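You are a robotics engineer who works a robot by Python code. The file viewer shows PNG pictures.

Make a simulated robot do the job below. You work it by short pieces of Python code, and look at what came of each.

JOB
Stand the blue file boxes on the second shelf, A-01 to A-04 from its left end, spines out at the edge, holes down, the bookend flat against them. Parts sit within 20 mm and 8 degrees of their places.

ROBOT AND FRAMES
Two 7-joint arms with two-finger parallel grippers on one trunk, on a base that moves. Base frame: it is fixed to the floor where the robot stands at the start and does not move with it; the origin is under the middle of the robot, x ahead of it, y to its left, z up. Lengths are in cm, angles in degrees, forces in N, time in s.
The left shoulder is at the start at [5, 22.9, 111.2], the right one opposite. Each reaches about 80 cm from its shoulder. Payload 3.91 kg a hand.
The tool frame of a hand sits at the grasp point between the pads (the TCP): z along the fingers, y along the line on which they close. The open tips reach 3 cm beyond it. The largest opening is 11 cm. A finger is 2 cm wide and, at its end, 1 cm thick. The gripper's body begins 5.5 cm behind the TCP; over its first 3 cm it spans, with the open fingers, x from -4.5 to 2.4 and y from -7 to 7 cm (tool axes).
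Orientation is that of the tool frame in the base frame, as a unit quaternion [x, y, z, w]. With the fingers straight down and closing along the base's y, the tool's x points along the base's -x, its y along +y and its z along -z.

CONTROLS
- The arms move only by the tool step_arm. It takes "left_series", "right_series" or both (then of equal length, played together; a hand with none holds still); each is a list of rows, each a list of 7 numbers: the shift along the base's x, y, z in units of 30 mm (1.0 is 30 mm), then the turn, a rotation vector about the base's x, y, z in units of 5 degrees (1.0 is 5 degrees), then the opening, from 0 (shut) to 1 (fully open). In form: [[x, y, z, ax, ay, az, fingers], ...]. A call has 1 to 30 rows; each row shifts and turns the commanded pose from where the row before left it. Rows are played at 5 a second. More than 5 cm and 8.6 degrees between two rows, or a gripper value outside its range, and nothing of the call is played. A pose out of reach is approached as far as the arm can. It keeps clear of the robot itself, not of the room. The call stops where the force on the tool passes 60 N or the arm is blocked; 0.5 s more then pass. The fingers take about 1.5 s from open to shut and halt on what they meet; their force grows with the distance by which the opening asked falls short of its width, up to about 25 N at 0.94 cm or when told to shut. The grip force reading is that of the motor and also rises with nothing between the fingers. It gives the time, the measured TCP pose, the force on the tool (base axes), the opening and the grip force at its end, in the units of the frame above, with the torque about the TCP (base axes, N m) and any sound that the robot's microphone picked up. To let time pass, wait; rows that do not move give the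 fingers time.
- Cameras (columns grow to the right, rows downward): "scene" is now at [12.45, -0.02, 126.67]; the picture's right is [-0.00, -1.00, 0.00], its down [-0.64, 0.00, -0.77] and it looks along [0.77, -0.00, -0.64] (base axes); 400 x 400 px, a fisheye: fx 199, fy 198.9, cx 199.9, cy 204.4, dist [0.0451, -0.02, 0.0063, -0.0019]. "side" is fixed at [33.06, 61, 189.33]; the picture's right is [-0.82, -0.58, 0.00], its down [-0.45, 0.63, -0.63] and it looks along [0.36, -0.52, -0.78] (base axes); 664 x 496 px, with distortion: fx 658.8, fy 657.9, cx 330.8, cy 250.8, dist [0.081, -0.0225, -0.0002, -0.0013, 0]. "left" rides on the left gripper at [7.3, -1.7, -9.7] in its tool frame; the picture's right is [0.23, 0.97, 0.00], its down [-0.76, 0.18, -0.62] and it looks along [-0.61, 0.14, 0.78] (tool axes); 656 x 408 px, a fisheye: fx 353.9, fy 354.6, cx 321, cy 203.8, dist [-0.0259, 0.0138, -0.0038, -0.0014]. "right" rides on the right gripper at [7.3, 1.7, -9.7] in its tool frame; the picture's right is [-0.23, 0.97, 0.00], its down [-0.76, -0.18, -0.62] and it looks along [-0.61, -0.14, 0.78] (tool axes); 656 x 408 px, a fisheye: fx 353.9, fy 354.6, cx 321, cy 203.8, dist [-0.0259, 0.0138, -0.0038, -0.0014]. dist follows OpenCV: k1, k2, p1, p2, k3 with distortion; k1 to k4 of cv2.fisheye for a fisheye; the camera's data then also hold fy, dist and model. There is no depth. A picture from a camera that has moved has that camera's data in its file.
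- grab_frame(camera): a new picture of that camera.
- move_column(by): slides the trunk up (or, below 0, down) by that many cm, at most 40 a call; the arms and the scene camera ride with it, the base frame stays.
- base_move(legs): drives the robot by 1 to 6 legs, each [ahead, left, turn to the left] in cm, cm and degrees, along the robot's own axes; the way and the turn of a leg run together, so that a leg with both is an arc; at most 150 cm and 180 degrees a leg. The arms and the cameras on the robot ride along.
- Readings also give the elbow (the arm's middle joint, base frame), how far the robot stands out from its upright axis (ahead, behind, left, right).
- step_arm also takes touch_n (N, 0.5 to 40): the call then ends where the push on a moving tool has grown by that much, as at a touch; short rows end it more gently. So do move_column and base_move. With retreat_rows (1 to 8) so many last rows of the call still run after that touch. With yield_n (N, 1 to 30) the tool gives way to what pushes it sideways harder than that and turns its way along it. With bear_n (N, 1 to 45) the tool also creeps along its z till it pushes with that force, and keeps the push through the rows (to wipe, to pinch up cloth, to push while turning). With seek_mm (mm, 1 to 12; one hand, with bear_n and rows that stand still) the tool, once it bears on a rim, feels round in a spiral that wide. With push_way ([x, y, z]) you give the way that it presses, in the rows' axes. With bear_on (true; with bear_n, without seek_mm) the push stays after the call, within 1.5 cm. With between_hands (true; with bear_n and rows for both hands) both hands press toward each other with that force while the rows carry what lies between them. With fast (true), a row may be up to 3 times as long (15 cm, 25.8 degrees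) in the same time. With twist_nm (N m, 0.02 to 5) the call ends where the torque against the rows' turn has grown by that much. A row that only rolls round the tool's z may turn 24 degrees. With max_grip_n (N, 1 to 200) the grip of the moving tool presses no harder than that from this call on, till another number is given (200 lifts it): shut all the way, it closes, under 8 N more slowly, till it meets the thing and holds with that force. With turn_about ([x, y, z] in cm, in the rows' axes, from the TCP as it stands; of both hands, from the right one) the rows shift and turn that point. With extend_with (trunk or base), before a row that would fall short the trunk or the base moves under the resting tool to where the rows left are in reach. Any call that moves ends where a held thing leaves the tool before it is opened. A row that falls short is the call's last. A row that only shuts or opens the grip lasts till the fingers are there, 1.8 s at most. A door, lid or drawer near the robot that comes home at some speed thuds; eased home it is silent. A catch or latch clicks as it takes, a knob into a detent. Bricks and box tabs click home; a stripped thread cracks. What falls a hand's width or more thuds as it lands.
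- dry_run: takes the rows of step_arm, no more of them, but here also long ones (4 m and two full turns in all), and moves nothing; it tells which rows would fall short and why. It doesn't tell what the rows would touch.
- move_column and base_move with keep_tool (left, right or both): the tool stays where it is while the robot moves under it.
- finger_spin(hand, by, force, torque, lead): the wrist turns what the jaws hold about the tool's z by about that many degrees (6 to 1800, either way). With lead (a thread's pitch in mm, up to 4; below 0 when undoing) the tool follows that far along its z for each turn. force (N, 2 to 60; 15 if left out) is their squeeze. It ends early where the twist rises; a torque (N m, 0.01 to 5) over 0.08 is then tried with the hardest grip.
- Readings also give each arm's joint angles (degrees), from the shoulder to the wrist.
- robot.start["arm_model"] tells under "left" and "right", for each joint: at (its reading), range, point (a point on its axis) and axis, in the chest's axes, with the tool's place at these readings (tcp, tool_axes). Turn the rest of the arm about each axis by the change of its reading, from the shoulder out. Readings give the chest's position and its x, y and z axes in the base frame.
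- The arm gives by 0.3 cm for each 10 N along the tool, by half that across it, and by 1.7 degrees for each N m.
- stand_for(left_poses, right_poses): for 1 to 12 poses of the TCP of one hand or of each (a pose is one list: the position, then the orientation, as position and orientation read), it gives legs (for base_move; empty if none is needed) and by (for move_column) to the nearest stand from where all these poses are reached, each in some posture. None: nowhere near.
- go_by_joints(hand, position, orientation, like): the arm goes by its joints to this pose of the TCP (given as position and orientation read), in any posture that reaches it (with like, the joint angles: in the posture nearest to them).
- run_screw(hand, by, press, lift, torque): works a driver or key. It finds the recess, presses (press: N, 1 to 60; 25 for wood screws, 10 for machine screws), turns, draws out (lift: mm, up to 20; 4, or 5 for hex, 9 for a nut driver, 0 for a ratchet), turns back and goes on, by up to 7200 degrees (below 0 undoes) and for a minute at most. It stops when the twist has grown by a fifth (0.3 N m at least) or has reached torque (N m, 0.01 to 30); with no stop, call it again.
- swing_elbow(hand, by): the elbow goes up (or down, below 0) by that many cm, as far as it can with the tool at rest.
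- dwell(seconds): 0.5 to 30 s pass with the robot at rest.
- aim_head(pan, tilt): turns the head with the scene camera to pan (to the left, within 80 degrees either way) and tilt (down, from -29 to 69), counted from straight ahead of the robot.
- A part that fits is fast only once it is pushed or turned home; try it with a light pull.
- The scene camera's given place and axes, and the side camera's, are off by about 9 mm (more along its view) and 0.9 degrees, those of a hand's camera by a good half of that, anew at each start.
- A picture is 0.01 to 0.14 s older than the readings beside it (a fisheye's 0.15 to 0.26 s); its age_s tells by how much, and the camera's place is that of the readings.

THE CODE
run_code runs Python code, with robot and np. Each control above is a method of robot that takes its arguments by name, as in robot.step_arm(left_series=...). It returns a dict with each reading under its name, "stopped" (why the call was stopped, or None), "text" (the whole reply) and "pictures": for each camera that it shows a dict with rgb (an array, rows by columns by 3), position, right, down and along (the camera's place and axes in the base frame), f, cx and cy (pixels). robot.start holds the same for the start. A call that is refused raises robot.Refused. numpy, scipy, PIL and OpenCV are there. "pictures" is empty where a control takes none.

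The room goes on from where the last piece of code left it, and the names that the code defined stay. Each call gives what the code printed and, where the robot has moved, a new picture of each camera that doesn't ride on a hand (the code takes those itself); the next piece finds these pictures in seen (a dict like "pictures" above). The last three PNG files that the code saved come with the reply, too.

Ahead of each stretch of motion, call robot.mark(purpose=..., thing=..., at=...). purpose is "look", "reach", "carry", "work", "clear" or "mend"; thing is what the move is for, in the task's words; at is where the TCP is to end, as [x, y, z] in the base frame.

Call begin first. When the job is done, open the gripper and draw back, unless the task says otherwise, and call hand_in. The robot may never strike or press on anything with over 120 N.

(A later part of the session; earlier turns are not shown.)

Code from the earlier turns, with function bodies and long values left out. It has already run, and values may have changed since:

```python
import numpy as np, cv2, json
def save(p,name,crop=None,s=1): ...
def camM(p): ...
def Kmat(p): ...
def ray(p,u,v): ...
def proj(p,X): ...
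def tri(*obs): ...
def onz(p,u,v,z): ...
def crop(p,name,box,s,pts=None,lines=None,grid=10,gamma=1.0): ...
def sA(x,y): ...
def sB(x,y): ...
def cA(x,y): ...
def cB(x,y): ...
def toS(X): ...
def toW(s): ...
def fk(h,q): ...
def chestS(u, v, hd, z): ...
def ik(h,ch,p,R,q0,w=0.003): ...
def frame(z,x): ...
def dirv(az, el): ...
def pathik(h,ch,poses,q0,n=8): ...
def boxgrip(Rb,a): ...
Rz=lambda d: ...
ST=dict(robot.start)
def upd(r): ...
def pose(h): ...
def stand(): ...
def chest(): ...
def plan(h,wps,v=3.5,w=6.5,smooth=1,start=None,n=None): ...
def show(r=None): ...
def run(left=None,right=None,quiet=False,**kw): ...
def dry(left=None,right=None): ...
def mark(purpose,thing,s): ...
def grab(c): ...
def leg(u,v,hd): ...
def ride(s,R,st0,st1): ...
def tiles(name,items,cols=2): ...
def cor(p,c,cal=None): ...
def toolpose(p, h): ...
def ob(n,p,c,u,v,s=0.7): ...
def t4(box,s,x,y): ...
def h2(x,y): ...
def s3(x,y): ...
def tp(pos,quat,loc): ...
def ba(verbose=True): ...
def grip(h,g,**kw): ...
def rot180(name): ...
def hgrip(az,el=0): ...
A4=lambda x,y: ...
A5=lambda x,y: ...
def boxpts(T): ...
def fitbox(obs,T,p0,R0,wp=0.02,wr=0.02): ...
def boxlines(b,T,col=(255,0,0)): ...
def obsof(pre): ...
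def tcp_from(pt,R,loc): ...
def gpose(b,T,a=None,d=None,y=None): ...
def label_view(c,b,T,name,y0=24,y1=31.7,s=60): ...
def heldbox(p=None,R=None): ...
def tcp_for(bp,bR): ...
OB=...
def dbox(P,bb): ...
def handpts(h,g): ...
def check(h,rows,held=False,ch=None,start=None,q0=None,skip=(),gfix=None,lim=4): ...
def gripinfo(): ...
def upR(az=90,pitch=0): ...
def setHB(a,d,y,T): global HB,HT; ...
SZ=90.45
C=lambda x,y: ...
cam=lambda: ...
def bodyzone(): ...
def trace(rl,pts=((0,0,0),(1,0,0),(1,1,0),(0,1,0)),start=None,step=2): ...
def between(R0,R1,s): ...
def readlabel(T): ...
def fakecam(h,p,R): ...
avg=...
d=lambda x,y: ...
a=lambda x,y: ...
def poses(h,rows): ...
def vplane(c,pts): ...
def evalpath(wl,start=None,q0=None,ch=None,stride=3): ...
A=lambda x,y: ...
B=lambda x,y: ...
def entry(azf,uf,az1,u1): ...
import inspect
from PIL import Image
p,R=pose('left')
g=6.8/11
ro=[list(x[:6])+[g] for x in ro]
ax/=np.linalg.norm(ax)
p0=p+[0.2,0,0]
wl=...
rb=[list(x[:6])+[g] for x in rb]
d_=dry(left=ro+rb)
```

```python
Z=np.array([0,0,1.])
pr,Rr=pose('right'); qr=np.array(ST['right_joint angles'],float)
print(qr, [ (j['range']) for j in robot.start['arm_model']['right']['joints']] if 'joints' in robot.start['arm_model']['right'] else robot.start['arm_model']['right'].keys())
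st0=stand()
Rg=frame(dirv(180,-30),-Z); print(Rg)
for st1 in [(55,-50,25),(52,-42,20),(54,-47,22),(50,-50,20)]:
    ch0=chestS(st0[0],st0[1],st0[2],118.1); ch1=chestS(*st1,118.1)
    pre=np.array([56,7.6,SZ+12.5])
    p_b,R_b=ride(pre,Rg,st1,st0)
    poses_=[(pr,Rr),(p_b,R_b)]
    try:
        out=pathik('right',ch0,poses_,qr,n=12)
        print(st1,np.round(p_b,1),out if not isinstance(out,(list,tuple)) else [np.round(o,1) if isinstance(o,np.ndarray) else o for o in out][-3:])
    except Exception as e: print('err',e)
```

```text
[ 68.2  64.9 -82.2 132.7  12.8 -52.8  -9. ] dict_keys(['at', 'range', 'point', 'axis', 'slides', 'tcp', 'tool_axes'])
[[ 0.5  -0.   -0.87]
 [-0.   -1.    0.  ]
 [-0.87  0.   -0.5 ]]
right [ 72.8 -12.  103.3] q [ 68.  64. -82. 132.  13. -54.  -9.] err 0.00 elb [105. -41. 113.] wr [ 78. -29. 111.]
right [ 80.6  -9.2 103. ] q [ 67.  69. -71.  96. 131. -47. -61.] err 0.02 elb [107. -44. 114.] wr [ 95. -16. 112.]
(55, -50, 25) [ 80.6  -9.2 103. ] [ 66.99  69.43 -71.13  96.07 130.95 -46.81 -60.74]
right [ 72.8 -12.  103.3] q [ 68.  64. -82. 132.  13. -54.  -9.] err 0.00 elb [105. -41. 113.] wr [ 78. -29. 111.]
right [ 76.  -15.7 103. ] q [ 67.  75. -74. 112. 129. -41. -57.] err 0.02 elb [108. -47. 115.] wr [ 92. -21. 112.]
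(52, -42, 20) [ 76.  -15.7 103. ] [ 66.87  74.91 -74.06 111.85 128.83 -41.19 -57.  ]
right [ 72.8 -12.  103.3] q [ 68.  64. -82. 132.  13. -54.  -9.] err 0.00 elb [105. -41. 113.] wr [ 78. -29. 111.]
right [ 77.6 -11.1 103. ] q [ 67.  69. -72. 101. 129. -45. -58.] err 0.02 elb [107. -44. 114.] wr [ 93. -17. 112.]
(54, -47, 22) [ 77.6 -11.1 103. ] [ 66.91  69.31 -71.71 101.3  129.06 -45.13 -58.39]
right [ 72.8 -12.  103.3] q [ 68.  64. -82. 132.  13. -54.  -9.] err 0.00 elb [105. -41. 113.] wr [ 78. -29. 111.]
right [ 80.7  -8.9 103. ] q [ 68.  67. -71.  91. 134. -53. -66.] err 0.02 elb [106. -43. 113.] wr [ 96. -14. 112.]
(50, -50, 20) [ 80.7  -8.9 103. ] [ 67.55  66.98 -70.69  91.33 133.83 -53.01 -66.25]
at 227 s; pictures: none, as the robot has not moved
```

```python
print(robot.start['arm_model']['right']['range'])
for st1 in [(55,-50,25),(52,-42,20),(54,-47,22),(50,-50,20),(50,-46,22)]:
  for zc in [118.1]:
    ch0=chestS(st0[0],st0[1],st0[2],118.1); ch1=chestS(*st1,zc)
    pre=np.array([56,7.6,SZ+12.5])
    p_b,R_b=ride(pre,Rg,st1,st0)
    import io,contextlib
    with contextlib.redirect_stdout(io.StringIO()):
        q1=pathik('right',ch0,[(pr,Rr),(p_b,R_b)],qr,n=12)
    print(st1,zc)
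    q2=pathik('right',ch1,[(pre,Rg),(np.array([44.3,7.6,SZ+6]),Rg),(np.array([34,7.6,SZ+6]),Rg),(np.array([23,7.6,SZ+6]),Rg)],q1,n=8)
    sh=ch1[0]+ch1[1]@np.array([0,0,0])
```

```text
[[-66.0, 170.0], [-23.0, 147.0], [-147.0, 147.0], [2.0, 144.0], [-164.0, 164.0], [-115.0, 115.0], [-172.0, 172.0]]
(55, -50, 25) 118.1
right [ 56.    7.6 103. ] q [ 66.  69. -69.  96. 130. -47. -60.] err 0.00 elb [ 94. -13. 114.] wr [ 72.   8. 112.]
right [44.3  7.6 96.4] q [ 65.  50. -75.  87. 119. -37. -54.] err 0.00 elb [ 86.  -9. 109.] wr [ 61.   8. 106.]
right [34.   7.6 96.4] q [ 69.  34. -79.  76. 113. -34. -47.] err 0.00 elb [ 77.  -6. 109.] wr [ 50.   8. 106.]
right [23.   7.6 96.4] q [ 72.  12. -78.  52. 112. -35. -49.] err 0.00 elb [ 65.  -7. 109.] wr [ 39.   8. 106.]
(52, -42, 20) 118.1
right [ 56.    7.6 103. ] q [ 66.  75. -73. 112. 129. -41. -57.] err 0.00 elb [ 96. -11. 115.] wr [ 72.   8. 112.]
right [44.3  7.6 96.4] q [ 66.  54. -82. 104. 110. -29. -43.] err 0.00 elb [ 88.  -4. 110.] wr [ 61.   8. 106.]
right [34.   7.6 96.4] q [ 72.  37. -87.  94.  99. -25. -28.] err 0.00 elb [ 79.  -0. 110.] wr [ 50.   8. 106.]
right [23.   7.6 96.4] q [ 74.  17. -88.  76.  97. -26. -25.] err 0.00 elb [ 68.   0. 110.] wr [ 39.   8. 106.]
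(54, -47, 22) 118.1
right [ 56.    7.6 103. ] q [ 66.  69. -70. 101. 128. -45. -58.] err 0.00 elb [ 95. -12. 113.] wr [ 72.   8. 112.]
right [44.3  7.6 96.4] q [ 65.  50. -77.  93. 116. -34. -50.] err 0.00 elb [ 87.  -7. 109.] wr [ 61.   8. 106.]
right [34.   7.6 96.4] q [ 70.  33. -81.  81. 108. -31. -41.] err 0.00 elb [ 78.  -4. 109.] wr [ 50.   8. 106.]
right [23.   7.6 96.4] q [ 72.  12. -81.  60. 108. -32. -42.] err 0.00 elb [ 67.  -5. 109.] wr [ 39.   8. 106.]
(50, -50, 20) 118.1
right [ 56.    7.6 103. ] q [ 66.  67. -69.  91. 133. -54. -66.] err 0.00 elb [ 91. -16. 113.] wr [ 72.   8. 112.]
right [44.3  7.6 96.4] q [ 64.  49. -73.  85. 123. -42. -60.] err 0.00 elb [ 84. -11. 109.] wr [ 61.   8. 106.]
right [34.   7.6 96.4] q [ 68.  33. -77.  76. 115. -38. -52.] err 0.00 elb [ 76.  -9. 109.] wr [ 50.   8. 106.]
right [23.   7.6 96.4] q [ 71.  13. -78.  56. 113. -37. -51.] err 0.00 elb [ 65.  -8. 109.] wr [ 39.   8. 106.]
(50, -46, 22) 118.1
right [ 56.    7.6 103. ] q [ 66.  76. -72. 104. 135. -47. -65.] err 0.00 elb [ 94. -14. 115.] wr [ 72.   8. 112.]
right [44.3  7.6 96.4] q [ 65.  57. -78.  98. 121. -34. -55.] err 0.00 elb [ 86.  -8. 111.] wr [ 61.   8. 106.]
right [34.   7.6 96.4] q [ 71.  41. -84.  89. 111. -29. -42.] err 0.00 elb [ 78.  -4. 110.] wr [ 50.   8. 106.]
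right [23.   7.6 96.4] q [ 73.  21. -86.  72. 108. -28. -37.] err 0.00 elb [ 67.  -3. 110.] wr [ 39.   8. 106.]
at 227 s; pictures: none, as the robot has not moved
```

```python
print(ST['stands out'])
st1=(54,-47,22)
pre=np.array([56.5,7.6,SZ+12.8])
p_b,R_b=ride(pre,Rg,st1,st0)
L=ro+rb
rr=plan('right',[(p_b,R_b,0.6)],v=2,w=7)
print(len(rr),len(L))
N=max(len(rr),len(L))
rr=plan('right',[(p_b,R_b,0.6)],v=2,w=7,n=N)
rr=[list(x) for x in rr]
L2=L+[[0,0,0,0,0,0,g]]*(N-len(L))
print(np.round(rr,2))
d_=dry(left=L2,right=rr); print(d_['text'])
pl_end,Rl_end=wl[-1][0],wl[-1][1]
for s in np.linspace(0,1,5):
    stx=tuple(np.array(st0)+(np.array(st1)-np.array(st0))*s)
    print(np.round(stx,1),'L',np.round(ride(pl_end,Rl_end,st0,stx)[0],1),'R',np.round(ride(p_b,R_b,st0,stx)[0],1))
cs=cor(seen['side'],'side')
print('tape',onz(cs,583,178,SZ),onz(cs,556,160,SZ))
print(leg(*st1))
```

```text
[64.8, 29.5, 32.6, 56.1]
13 18
[[-0.01 -0.02 -0.    0.23  0.02  0.02  0.6 ]
 [-0.04 -0.07 -0.    0.68  0.07  0.06  0.6 ]
 [-0.06 -0.09 -0.    0.91  0.1   0.07  0.6 ]
 [-0.06 -0.09 -0.    0.91  0.1   0.07  0.6 ]
 [-0.06 -0.09 -0.    0.91  0.1   0.07  0.6 ]
 [-0.06 -0.09 -0.    0.91  0.1   0.07  0.6 ]
 [-0.06 -0.09 -0.    0.91  0.1   0.07  0.6 ]
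 [-0.06 -0.09 -0.    0.91  0.1   0.07  0.6 ]
 [-0.06 -0.09 -0.    0.91  0.1   0.07  0.6 ]
 [-0.06 -0.09 -0.    0.91  0.1   0.07  0.6 ]
 [-0.06 -0.09 -0.    0.91  0.1   0.07  0.6 ]
 [-0.06 -0.09 -0.    0.91  0.1   0.07  0.6 ]
 [-0.06 -0.09 -0.    0.91  0.1   0.07  0.6 ]
 [-0.06 -0.09 -0.    0.91  0.1   0.07  0.6 ]
 [-0.06 -0.09 -0.    0.91  0.1   0.07  0.6 ]
 [-0.06 -0.09 -0.    0.91  0.1   0.07  0.6 ]
 [-0.04 -0.07 -0.    0.68  0.07  0.06  0.6 ]
 [-0.01 -0.02 -0.    0.23  0.02  0.02  0.6 ]]
18 rows: every row is in reach
every row is in reach
[ 55.4 -61.    0.1] L [ 17. -17.  97.] R [ 78.1 -11.3 103.2]
[ 55.1 -57.5   5.6] L [ 12.6 -17.4  97. ] R [ 72.9  -5.8 103.2]
[ 54.7 -54.   11. ] L [  8.6 -18.1  97. ] R [ 67.5  -0.9 103.2]
[ 54.4 -50.5  16.5] L [  5.1 -19.2  97. ] R [ 62.    3.6 103.2]
[ 54. -47.  22.] L [  2.  -20.5  97. ] R [ 56.5   7.6 103.2]
tape [91.61 11.98 90.45] [88.67 18.45 90.45]
[14.083445077115213, -1.3106499873821331, 21.900000000000006]
at 227 s; pictures: scene, side
```

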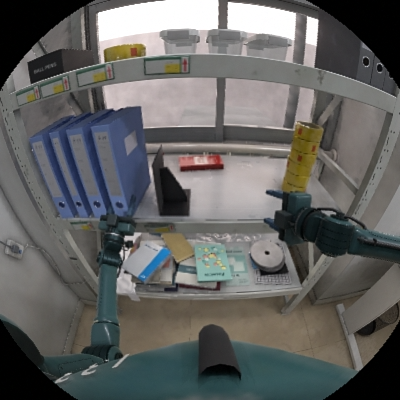

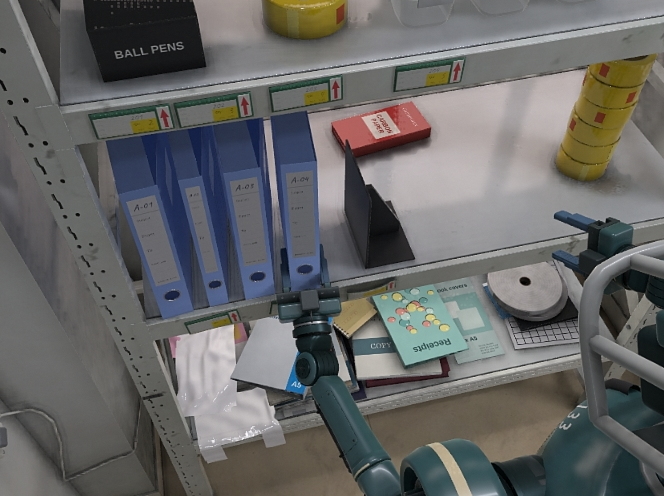

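```python
mark('clear','A-04',pl_end)
r=run(left=L2,right=rr)
l=grab('left'); Image.fromarray(l['rgb']).save('/tmp/a_left.png')
rg=grab('right'); Image.fromarray(rg['rgb']).save('/tmp/a_right.png')
```

```text
left [ 17.31 -17.11  97.3 ] z [0.46 0.79 0.41] x [ 0.21  0.36 -0.91] F [-0.25  0.44 -0.1 ] T [ 0.02 -0.02  0.  ] w 6.81 0.1 
    q [-10.8, 20.7, 25.1, 94.8, 141.2, -54.2, -104.7] elb [ 20.46 -59.59  89.5 ]
right [ 78.29 -11.34 103.22] z [-0.81  0.32 -0.5 ] x [ 0.46 -0.19 -0.87] F [ 0.18 -0.51 -0.5 ] T [-0.01 -0.02 -0.02] w 6.51 0.2 
    q [69.4, 70.9, -74.5, 100.8, 132.3, -45.8, -60.8] elb [106.49 -44.46 114.18]
stand [ 55.4 -61.    0.1] chest z 118.19 t 231.5
at 232 s; pictures: scene, side, a_left.png, a_right.png
```

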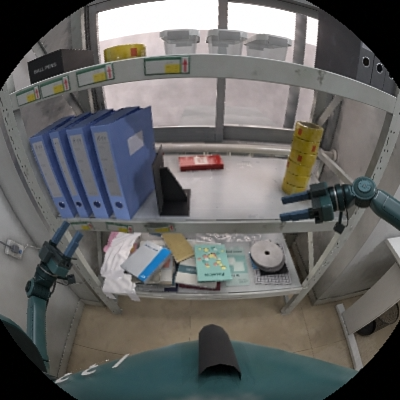

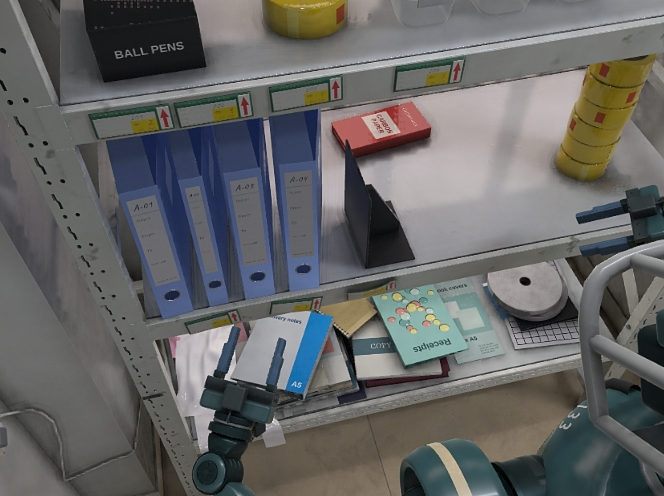

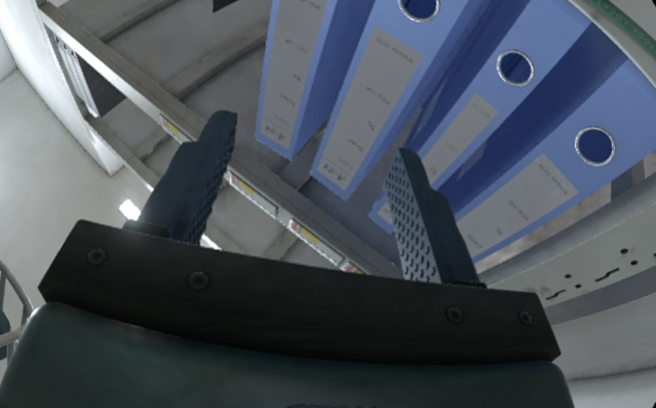

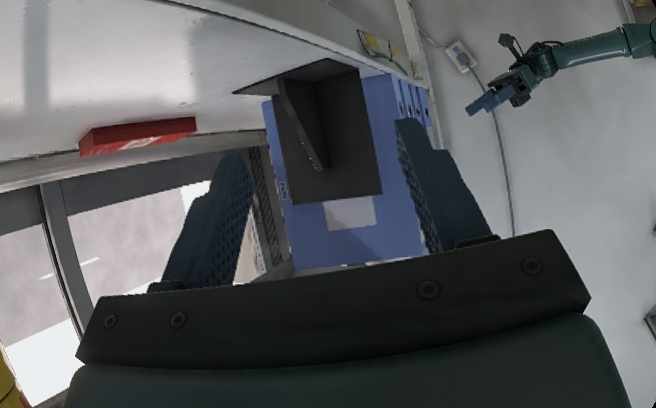

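```python
mark('reach','bookend',pre)
r=robot.base_move(legs=[leg(*st1)]); upd(r); show(r)
l=grab('left'); Image.fromarray(l['rgb']).save('/tmp/a_left.png')
rg=grab('right'); Image.fromarray(rg['rgb']).save('/tmp/a_right.png')
```

```text
left [  2.52 -20.16  97.23] z [0.14 0.9  0.41] x [ 0.06  0.41 -0.91] F [-0.21  0.09  0.2 ] T [0.02 0.02 0.01] w 6.81 0.0 
    q [-10.8, 20.7, 25.1, 94.8, 141.2, -54.1, -104.8] elb [ 20.82 -58.49  89.58]
right [ 57.12   7.56 103.24] z [-0.87  0.01 -0.5 ] x [ 0.5  -0.01 -0.87] F [-0.02 -0.28  0.  ] T [-0.01  0.02  0.04] w 6.51 0.0 
    q [69.4, 70.9, -74.5, 100.7, 132.2, -45.8, -60.9] elb [ 95.85 -13.01 114.71]
stand [ 53.8 -47.2  21.5] chest z 118.23 t 233.3
at 233 s; pictures: scene, side, a_left.png, a_right.png
```

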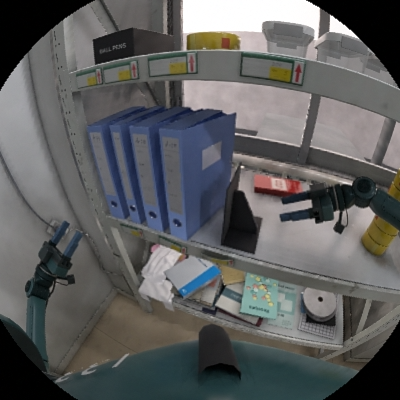

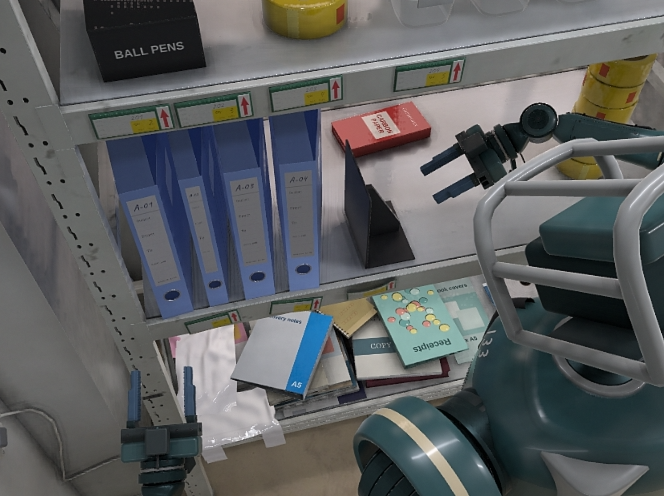

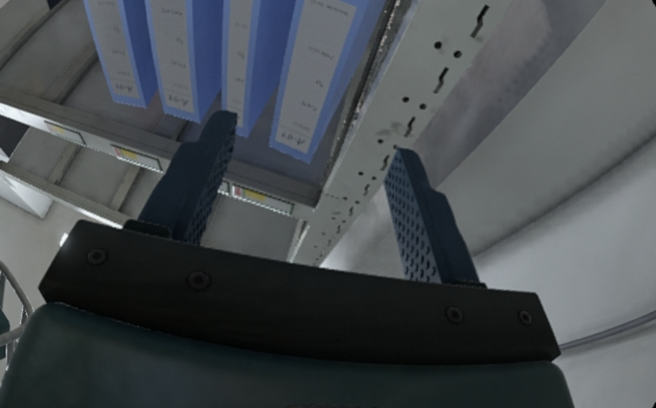

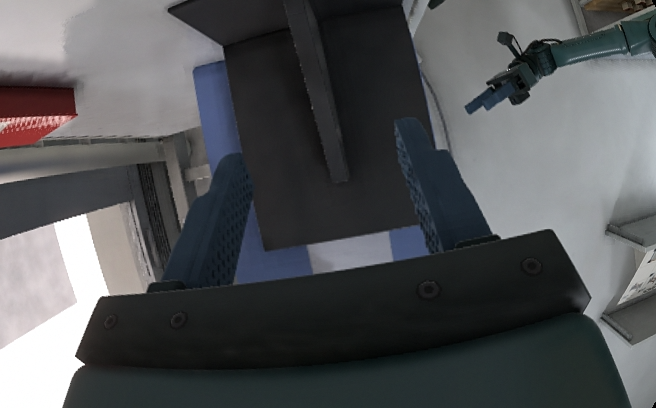

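```python
cr=cor(avg('right') if False else grab('right'),'right'); cs=cor(grab('side'),'side'); cc=cor(grab('scene'),'scene')
def bkl(u0,v0,yaw=0):
    Rk=Rz(yaw); O=np.array([u0,v0,SZ])
    P=lambda a,b,c: O+Rk@np.array([a,b,c])
    segs=[(P(.4,-7.9,.4),P(.4,7.9,.4)),(P(.4,-7.9,0),P(.4,-7.9,18.6)),(P(.4,7.9,0),P(.4,7.9,18.6)),(P(.4,-7.9,18.6),P(.4,7.9,18.6)),
      (P(0,-7.9,.4),P(9.8,-7.9,.4)),(P(0,7.9,.4),P(9.8,7.9,.4)),(P(9.8,-7.9,.4),P(9.8,7.9,.4))]
    for b in (-1.25,1.25):
        segs+=[(P(.4,b,13.5),P(2.5,b,13.5)),(P(2.5,b,13.5),P(8.3,b,.4))]
    return segs
def overlay(c,segs,name,box=None,s=2,gamma=0.6):
    import cv2
    img=(255*(c['rgb']/255.)**gamma).astype(np.uint8)
    if box is None: box=(0,0,img.shape[1],img.shape[0])
    im=np.array(Image.fromarray(img).crop(box).resize(((box[2]-box[0])*s,(box[3]-box[1])*s),Image.LANCZOS))
    for a_,b_ in segs:
        P_=np.array([np.ravel(proj(c,a_+(b_-a_)*t)) for t in np.linspace(0,1,12)])
        P_=((P_-np.array(box[:2])+.5)*s-.5).round().astype(np.int32)
        cv2.polylines(im,[P_.reshape(-1,1,2)],False,(255,0,0),1)
    Image.fromarray(im).save('/tmp/'+name+'.png')
overlay(cr,bkl(40.8,7.6),'o_r',(120,0,520,280),3)
overlay(cs,bkl(40.8,7.6),'o_s',(320,120,440,290),5)
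overlay(cc,bkl(40.8,7.6),'o_c',(200,150,290,265),8)
```

```text
at 233 s; pictures: o_r.png, o_s.png, o_c.png
```

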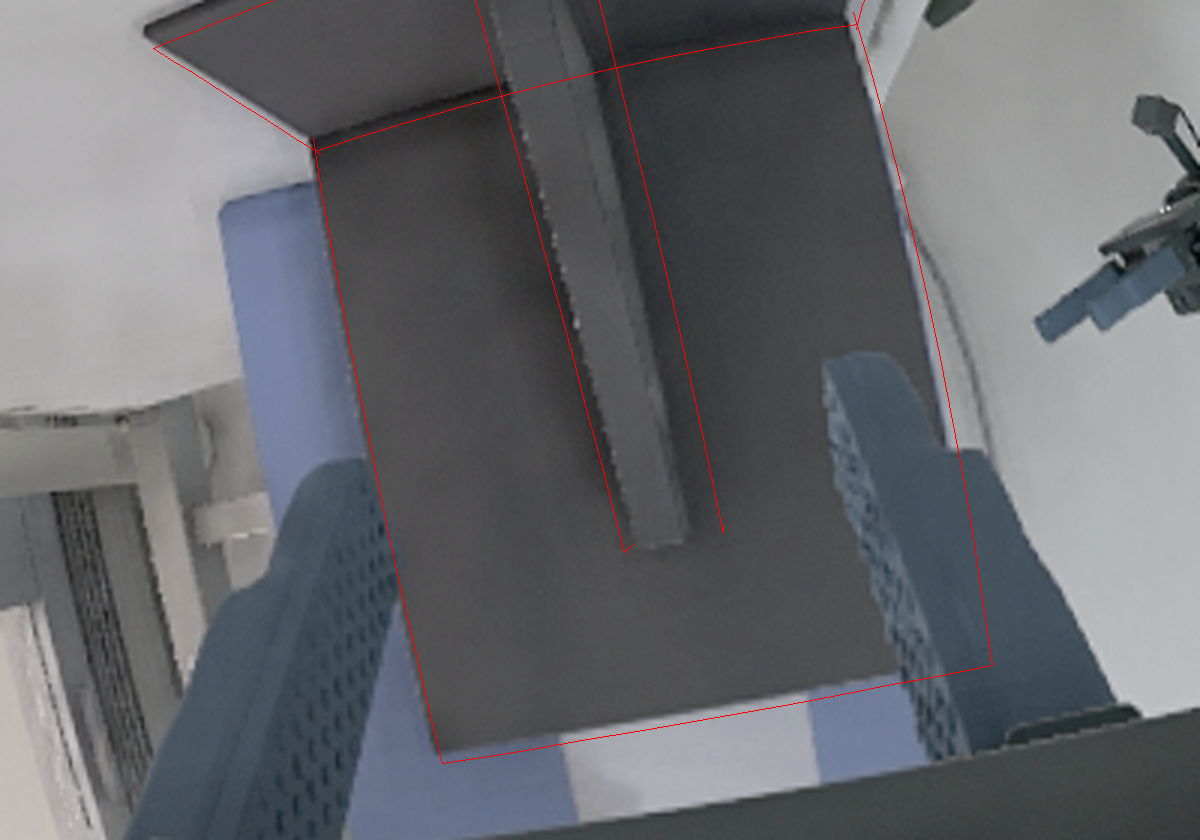

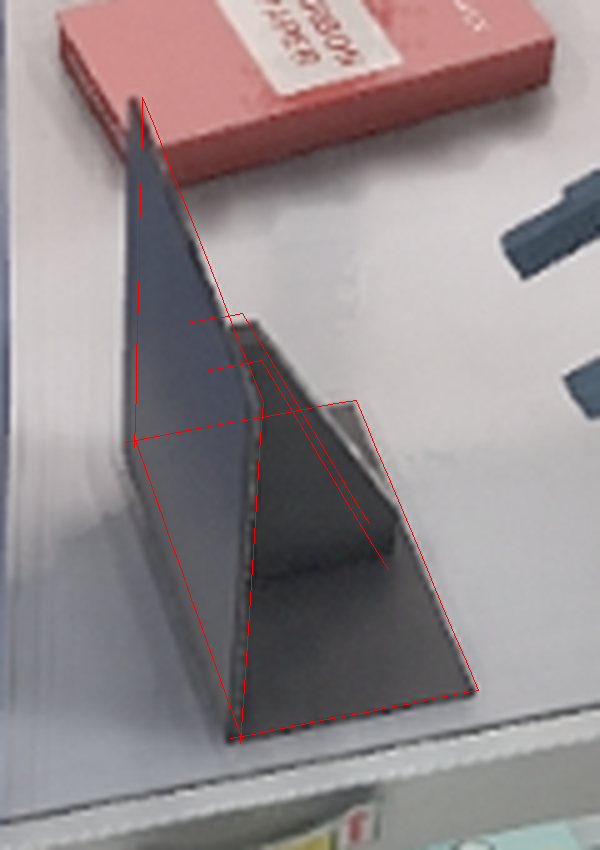

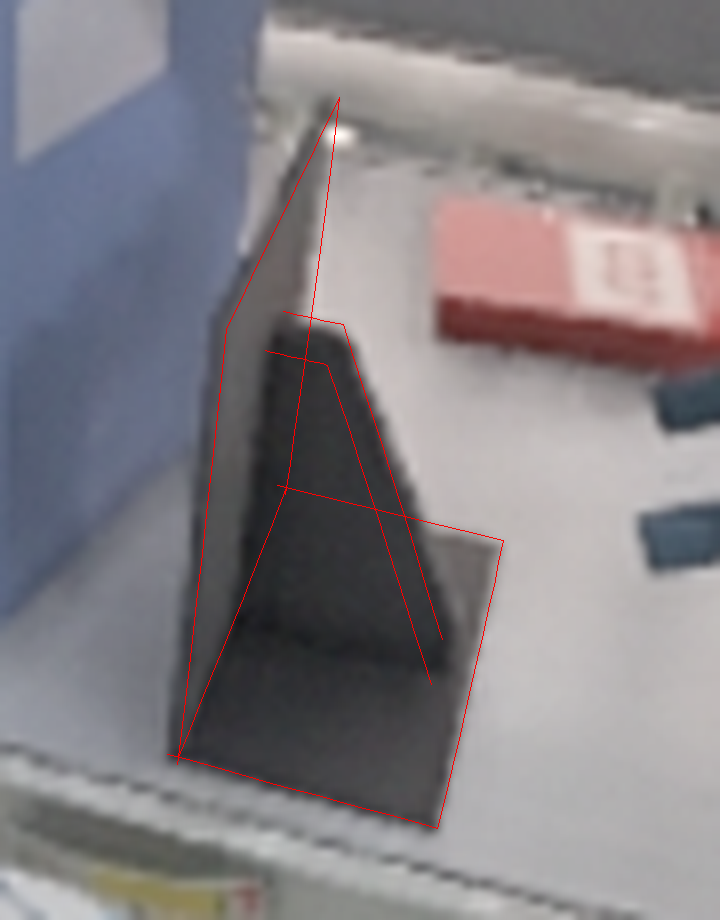

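```python
pg=np.array([44.6,7.8,SZ+6.0])
pm=pg-7*Rg[:,2]
r1=plan('right',[(pm,Rg,0.6,1.5)],v=1.5,w=3)
r2=plan('right',[(pg,Rg,0.5,0.8)],v=.8,w=3,start=(pm,Rg),smooth=0)
rp=plan('right',[(np.array([23,7.8,SZ+6.0]),Rg,0.5,2.5)],start=(pg,Rg),smooth=0)
d_=dry(right=[list(x) for x in r1]+[list(x) for x in r2]+[list(x) for x in rp]); print(d_['text'],len(r1),len(r2),len(rp))
if 'every row' in d_['text']:
    mark('reach','bookend',pg)
    r=run(right=r1)
    if r['stopped'] is None:
        r=run(right=plan('right',[(pg,Rg,0.5,0.8)],v=.8,w=3,smooth=0),touch_n=3)
    rg=grab('right'); Image.fromarray((255*(rg['rgb']/255.)**.6).astype(np.uint8)).save('/tmp/a_right.png')
```

```text
25 rows: every row is in reach
every row is in reach 7 9 9
left [  2.52 -20.17  97.26] z [0.14 0.9  0.41] x [ 0.06  0.41 -0.91] F [-0.24  0.58  1.  ] T [ 0.02 -0.01 -0.02] w 6.81 0.0 
    q [-10.8, 20.7, 25.1, 94.8, 141.2, -54.1, -104.8] elb [ 20.82 -58.49  89.58]
right [50.6   7.86 99.97] z [-0.87 -0.   -0.5 ] x [ 0.5  -0.   -0.87] F [-0.29 -0.12 -0.8 ] T [-0.03 -0.01 -0.02] w 6.51 0.0 
    q [68.2, 60.1, -76.8, 97.1, 125.3, -39.8, -56.4] elb [ 91.22  -9.61 112.04]
stand [ 53.8 -47.1  21.5] chest z 118.24 t 235.1
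left [  2.52 -20.16  97.26] z [0.14 0.9  0.41] x [ 0.06  0.41 -0.91] F [-0.38  0.6   0.6 ] T [ 0.05  0.   -0.01] w 6.81 0.1 
    q [-10.8, 20.7, 25.1, 94.8, 141.2, -54.1, -104.7] elb [ 20.82 -58.49  89.58]
right [44.54  7.88 96.52] z [-0.87  0.   -0.5 ] x [ 0.5   0.   -0.87] F [-0.64  0.9  -0.6 ] T [-0.01  0.02 -0.01] w 5.5 0.1 
    q [68.0, 49.9, -81.0, 91.8, 120.2, -33.7, -53.6] elb [ 86.97  -7.36 110.14]
stand [ 53.8 -47.1  21.5] chest z 118.22 t 238.6
at 239 s; pictures: scene, side, a_right.png
```

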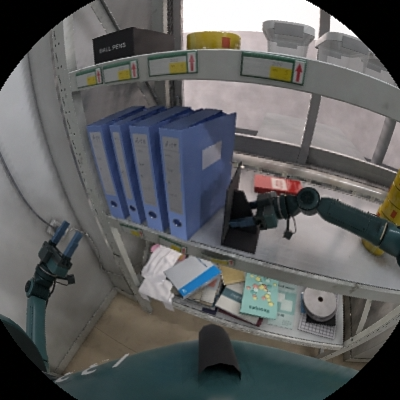

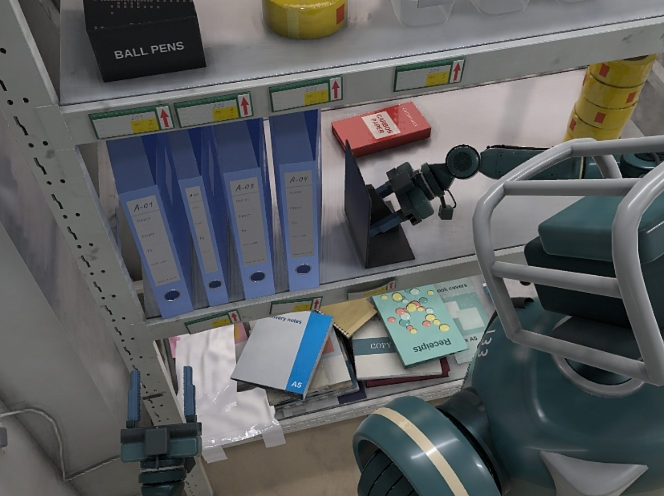

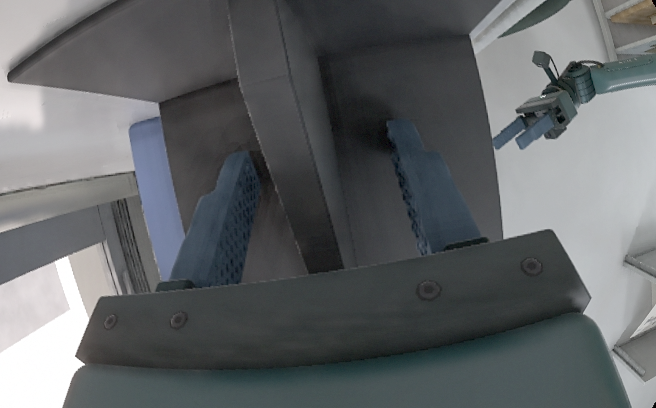

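```python
mark('reach','bookend',pg)
r=run(right=[[0,0,0,0,0,0,0]])
print('w',ST['right_grip_width'],ST['right_grip_force'])
if ST['right_grip_width']>0.8 and r['stopped'] is None:
    p1=np.array([28.5,7.9,SZ+6.05])
    mark('work','bookend',p1)
    r=run(right=plan('right',[(np.array([38,7.9,SZ+6.05]),Rg,0,1.3),(p1,Rg,0,.8)],v=1,w=3))
l=grab('left'); Image.fromarray(l['rgb']).save('/tmp/a_left.png')
rg=grab('right'); Image.fromarray((255*(rg['rgb']/255.)**.6).astype(np.uint8)).save('/tmp/a_right.png')
```

```text
left [  2.52 -20.16  97.26] z [0.14 0.9  0.41] x [ 0.06  0.41 -0.91] F [ 0.41 -0.17 -0.4 ] T [0.   0.   0.02] w 6.81 0.0 
    q [-10.8, 20.7, 25.1, 94.8, 141.2, -54.1, -104.7] elb [ 20.82 -58.49  89.58]
right [44.54  7.87 96.51] z [-0.87 -0.   -0.5 ] x [ 0.5   0.   -0.87] F [-1.16 -1.26 -0.7 ] T [-0.1  -0.01  0.04] w 1.22 24.9 
    q [68.0, 49.9, -80.9, 91.7, 120.3, -33.9, -53.7] elb [ 86.97  -7.36 110.14]
stand [ 53.8 -47.1  21.5] chest z 118.22 t 239.6
w 1.22 24.9
left [  2.54 -20.16  97.27] z [0.14 0.9  0.41] x [ 0.06  0.41 -0.91] F [-0.31  0.66  0.2 ] T [ 0.04 -0.    0.04] w 6.81 0.1 
    q [-10.8, 20.7, 25.1, 94.8, 141.2, -54.1, -104.7] elb [ 20.82 -58.49  89.58]
right [29.04  7.74 96.6 ] z [-0.87  0.   -0.5 ] x [ 0.5  -0.   -0.87] F [ 0.83 -0.34  0.1 ] T [-0.12  0.14 -0.24] w 1.22 24.9 
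    q [74.5, 23.7, -87.2, 72.0, 114.5, -28.9, -43.5] elb [ 72.85  -4.04 110.17]
stand [ 53.8 -47.1  21.5] chest z 118.21 t 243.6
heard thud, thud, thud, thud
at 244 s; pictures: scene, side, a_left.png, a_right.png
```

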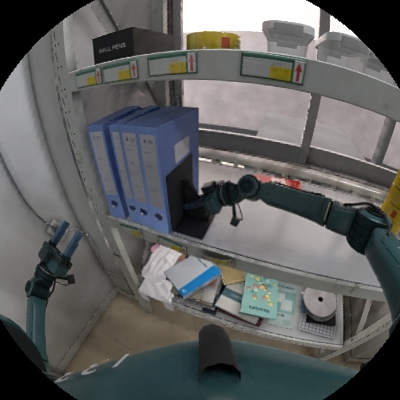

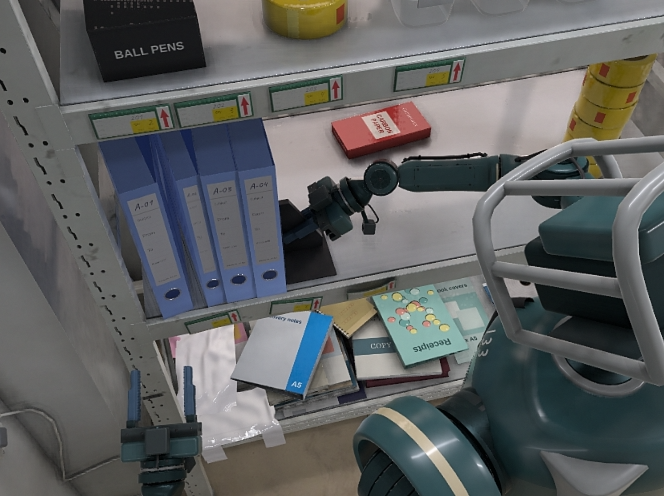

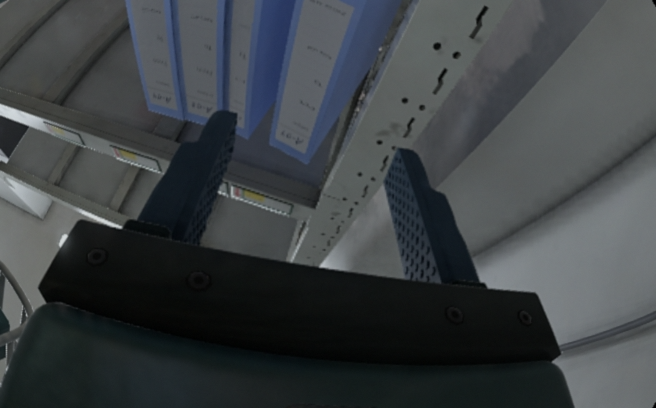

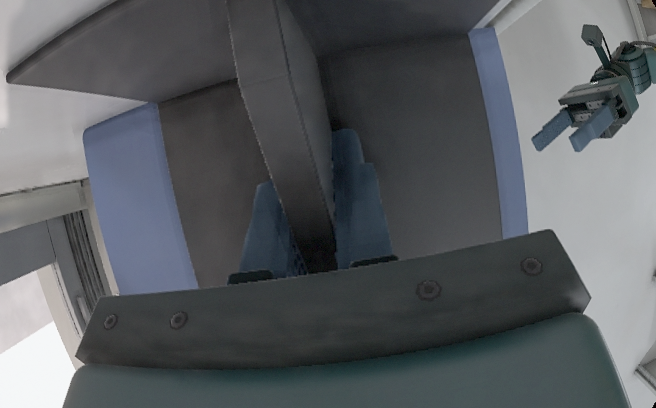

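```python
cs=cor(grab('side'),'side'); cc=cor(grab('scene'),'scene'); cl=cor(grab('left'),'left')
def rowl(us,Ts,v=-2.0,yaw=0):
    segs=[]
    for u0,T in zip(us,Ts):
        O=np.array([u0,v,SZ]); Rk=Rz(yaw); P=lambda a,b,c: O+Rk@np.array([a,b,c])
        segs+=[(P(0,0,0),P(T,0,0)),(P(0,0,0),P(0,0,31.7)),(P(T,0,0),P(T,0,31.7)),(P(0,0,31.7),P(T,0,31.7)),(P(0,0,31.7),P(0,23.6,31.7)),(P(T,0,31.7),P(T,23.6,31.7))]
    return segs
Ts=[5.5,3.5,5.5,5.5]
sg=rowl([2.4,10.7,14.2,19.7],Ts)
overlay(cs,sg,'o_s',(85,110,345,335),4,gamma=.8)
overlay(cc,sg,'o_c',(75,95,225,245),6,gamma=.8)
overlay(cl,sg,'o_l',(100,0,440,220),3,gamma=.7)
```

```text
at 244 s; pictures: o_s.png, o_c.png, o_l.png
```

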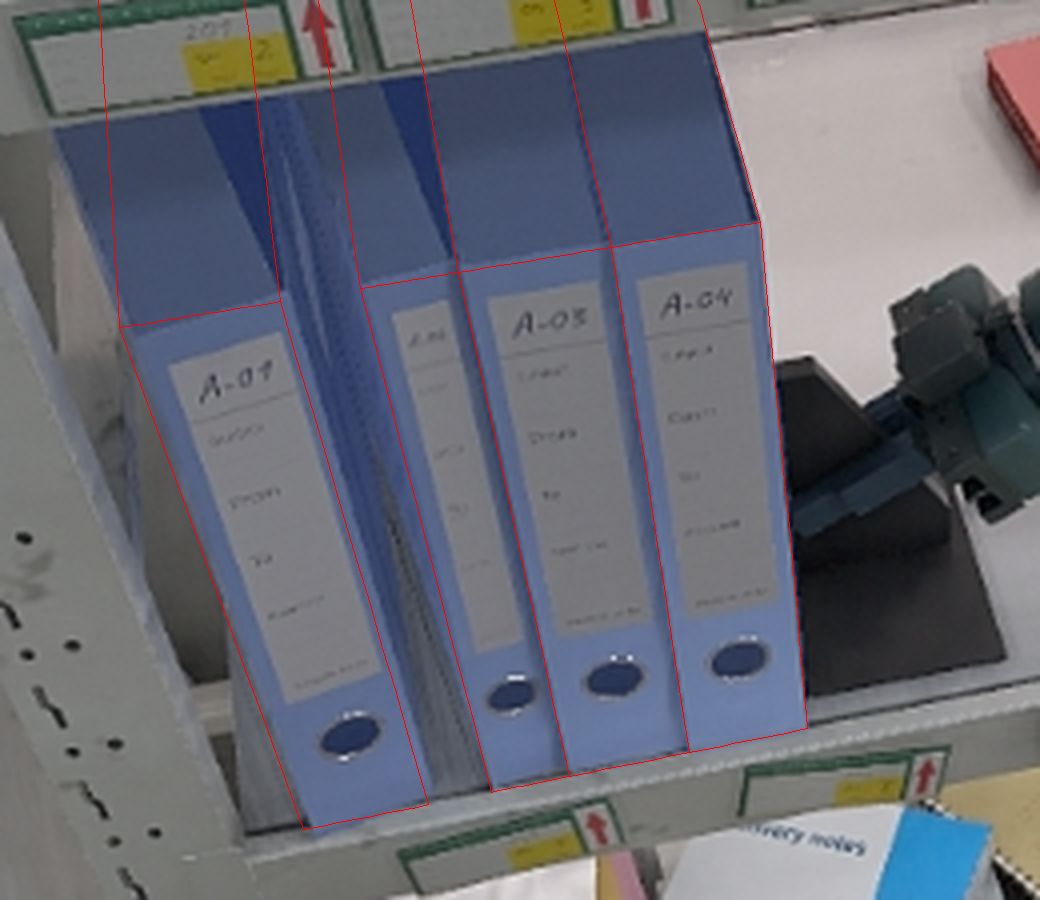

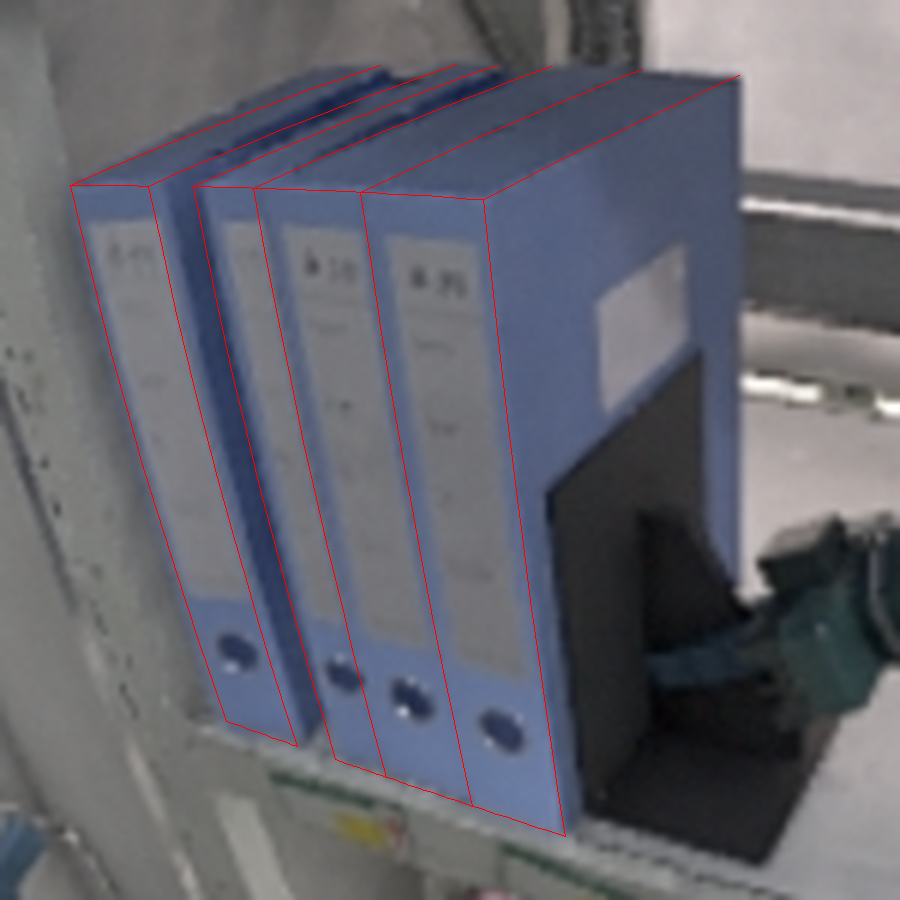

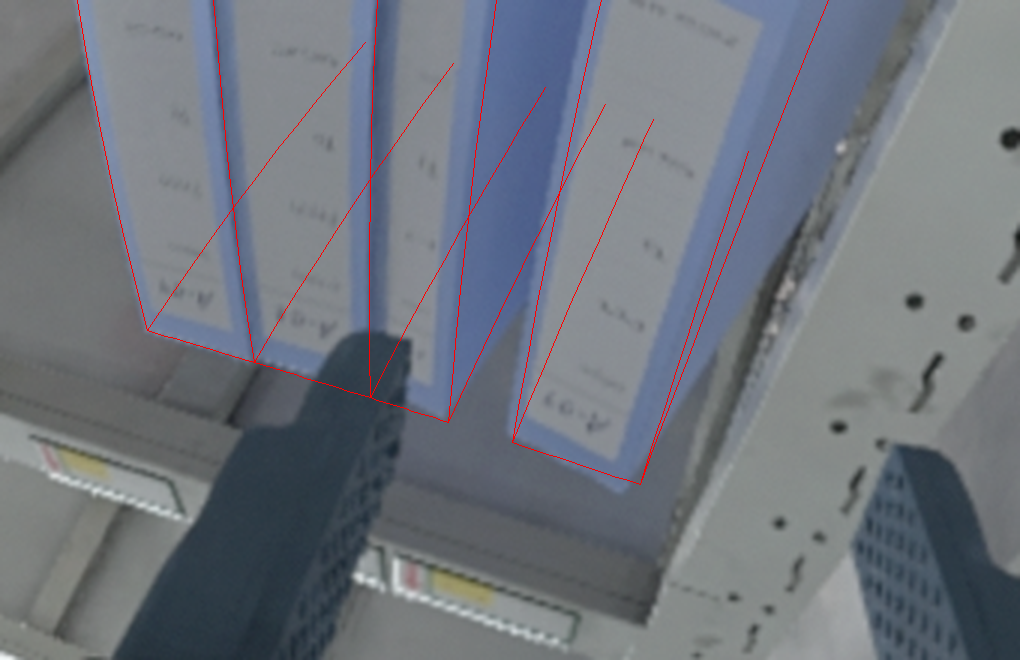

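```python
bx=(85,110,345,335)
def P4(x,y,z): 
    px=t4(bx,4,x,y); return np.round(onz(cs,px[0],px[1],z),2)
zt=SZ+31.7
for nm,a_,b_ in [('A1 L',(125,333),(52,128)),('A1 R',(281,292),(200,108)),('A1 lid',(281,292),(257,100)),('A2 L',(361,286),(297,97)),('A2 R',(455,266),(379,82)),('A3 L',(458,268),(424,76)),('A4 R',(758,220),(708,35))]:
    A_,B_=P4(*a_,zt),P4(*b_,zt); d__=B_-A_
    print(nm,A_,B_,'yaw',round(np.degrees(np.arctan2(-d__[0],d__[1])),1))
def zoom(c,box,s,name,gamma=.7):
    img=(255*(c['rgb']/255.)**gamma).astype(np.uint8)
    Image.fromarray(img).crop(box).resize(((box[2]-box[0])*s,(box[3]-box[1])*s),Image.LANCZOS).save('/tmp/'+name+'.png')
zoom(cs,(40,90,220,340),4,'o_s',.6)
zoom(cl,(250,0,560,260),3,'o_l',.6)
zoom(cc,(50,60,200,240),5,'o_c',.7)
```

```text
A1 L [  2.57  -2.32 122.15] [  0.43   9.24 122.15] yaw 10.5
A1 R [  7.98  -1.54 122.15] [  5.82   9.13 122.15] yaw 11.4
A1 lid [  7.98  -1.54 122.15] [  7.92   9.1  122.15] yaw 0.3
A2 L [ 10.75  -1.9  122.15] [  9.4    8.93 122.15] yaw 7.1
A2 R [ 14.11  -1.66 122.15] [ 12.5    9.09 122.15] yaw 8.5
A3 L [ 14.2   -1.79 122.15] [ 14.2    9.04 122.15] yaw -0.0
A4 R [ 25.14  -1.88 122.15] [ 25.21   8.89 122.15] yaw -0.4
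at 244 s; pictures: o_s.png, o_l.png, o_c.png
```

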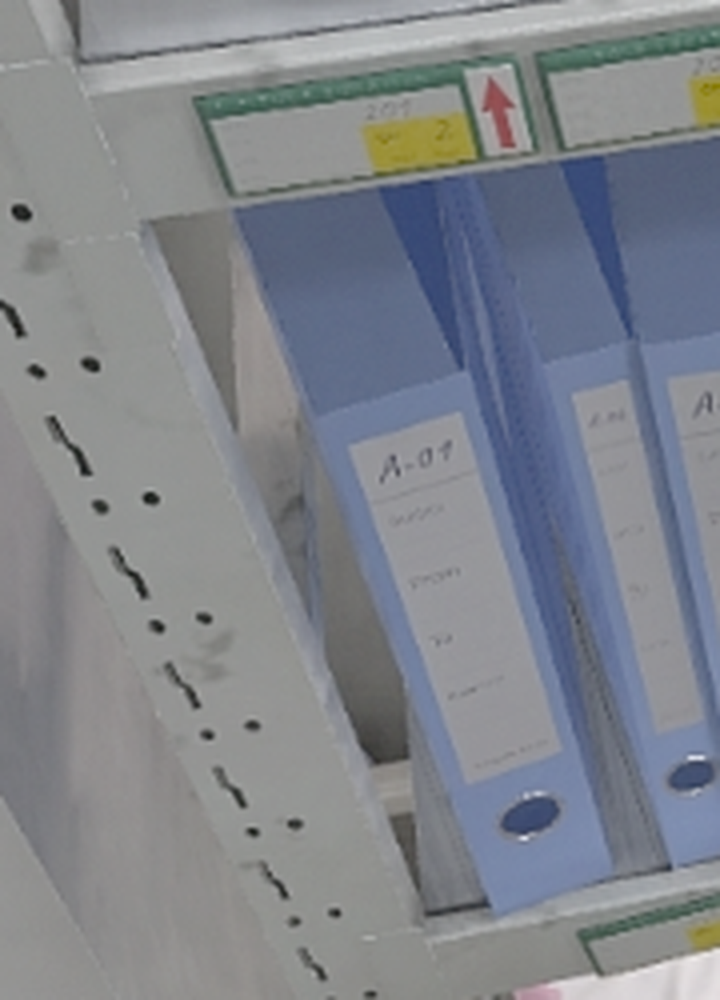

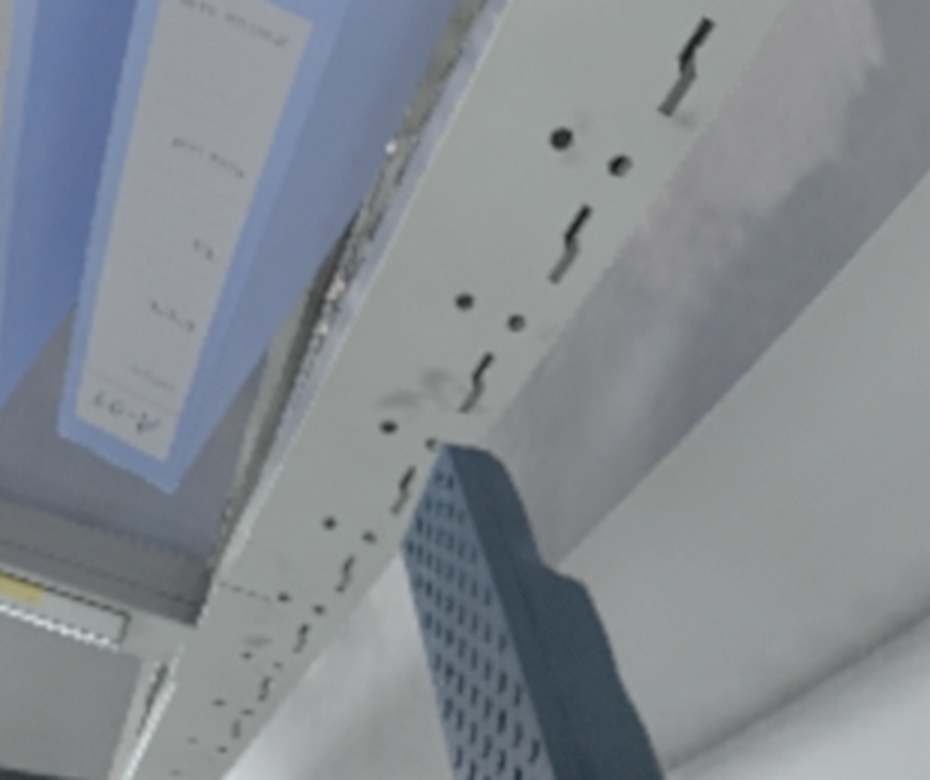

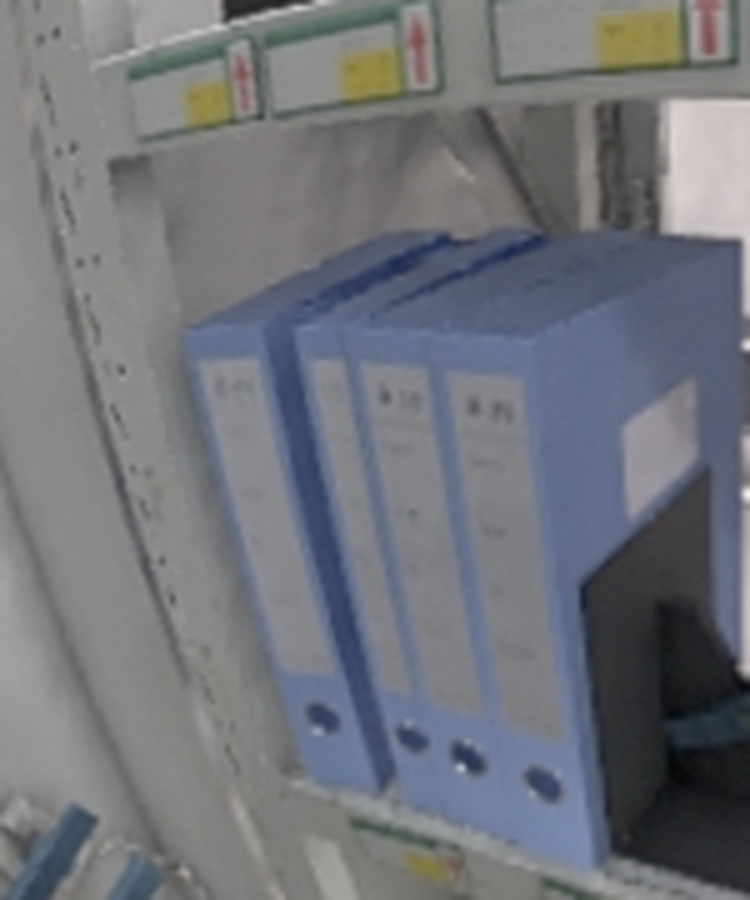

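```python
p2=np.array([26.5,7.9,SZ+6.05])
mark('work','bookend',p2)
r=run(right=plan('right',[(p2,Rg,0,.35)],v=.35,w=3,smooth=0),touch_n=10)
cs=cor(grab('side'),'side'); cc=cor(grab('scene'),'scene'); cl=cor(grab('left'),'left')
du=pose('right')[0][0]-29.04
sg=rowl([2.4,10.7+du,14.2+du,19.7+du],Ts)
overlay(cs,sg,'o_s',(85,110,345,335),4,gamma=.8)
overlay(cc,sg,'o_c',(75,95,225,245),6,gamma=.8)
overlay(cl,sg,'o_l',(100,0,440,220),3,gamma=.7)
```

```text
left [  2.52 -20.14  97.3 ] z [0.14 0.9  0.41] x [ 0.06  0.41 -0.91] F [1.01 0.21 0.1 ] T [-0.03  0.02  0.  ] w 6.81 0.1 
    q [-10.8, 20.7, 25.1, 94.8, 141.2, -54.1, -104.7] elb [ 20.82 -58.49  89.58]
right [26.36  7.88 96.5 ] z [-0.87  0.   -0.5 ] x [ 0.5   0.   -0.87] F [ 5.58 -1.26  2.8 ] T [-0.02  0.11 -0.05] w 1.22 25.4 
    q [74.2, 18.7, -86.1, 66.3, 114.3, -29.8, -44.2] elb [ 70.07  -4.5  109.98]
stand [ 53.8 -47.1  21.5] chest z 118.19 t 245.6
at 246 s; pictures: scene, side, o_s.png, o_c.png, o_l.png
```

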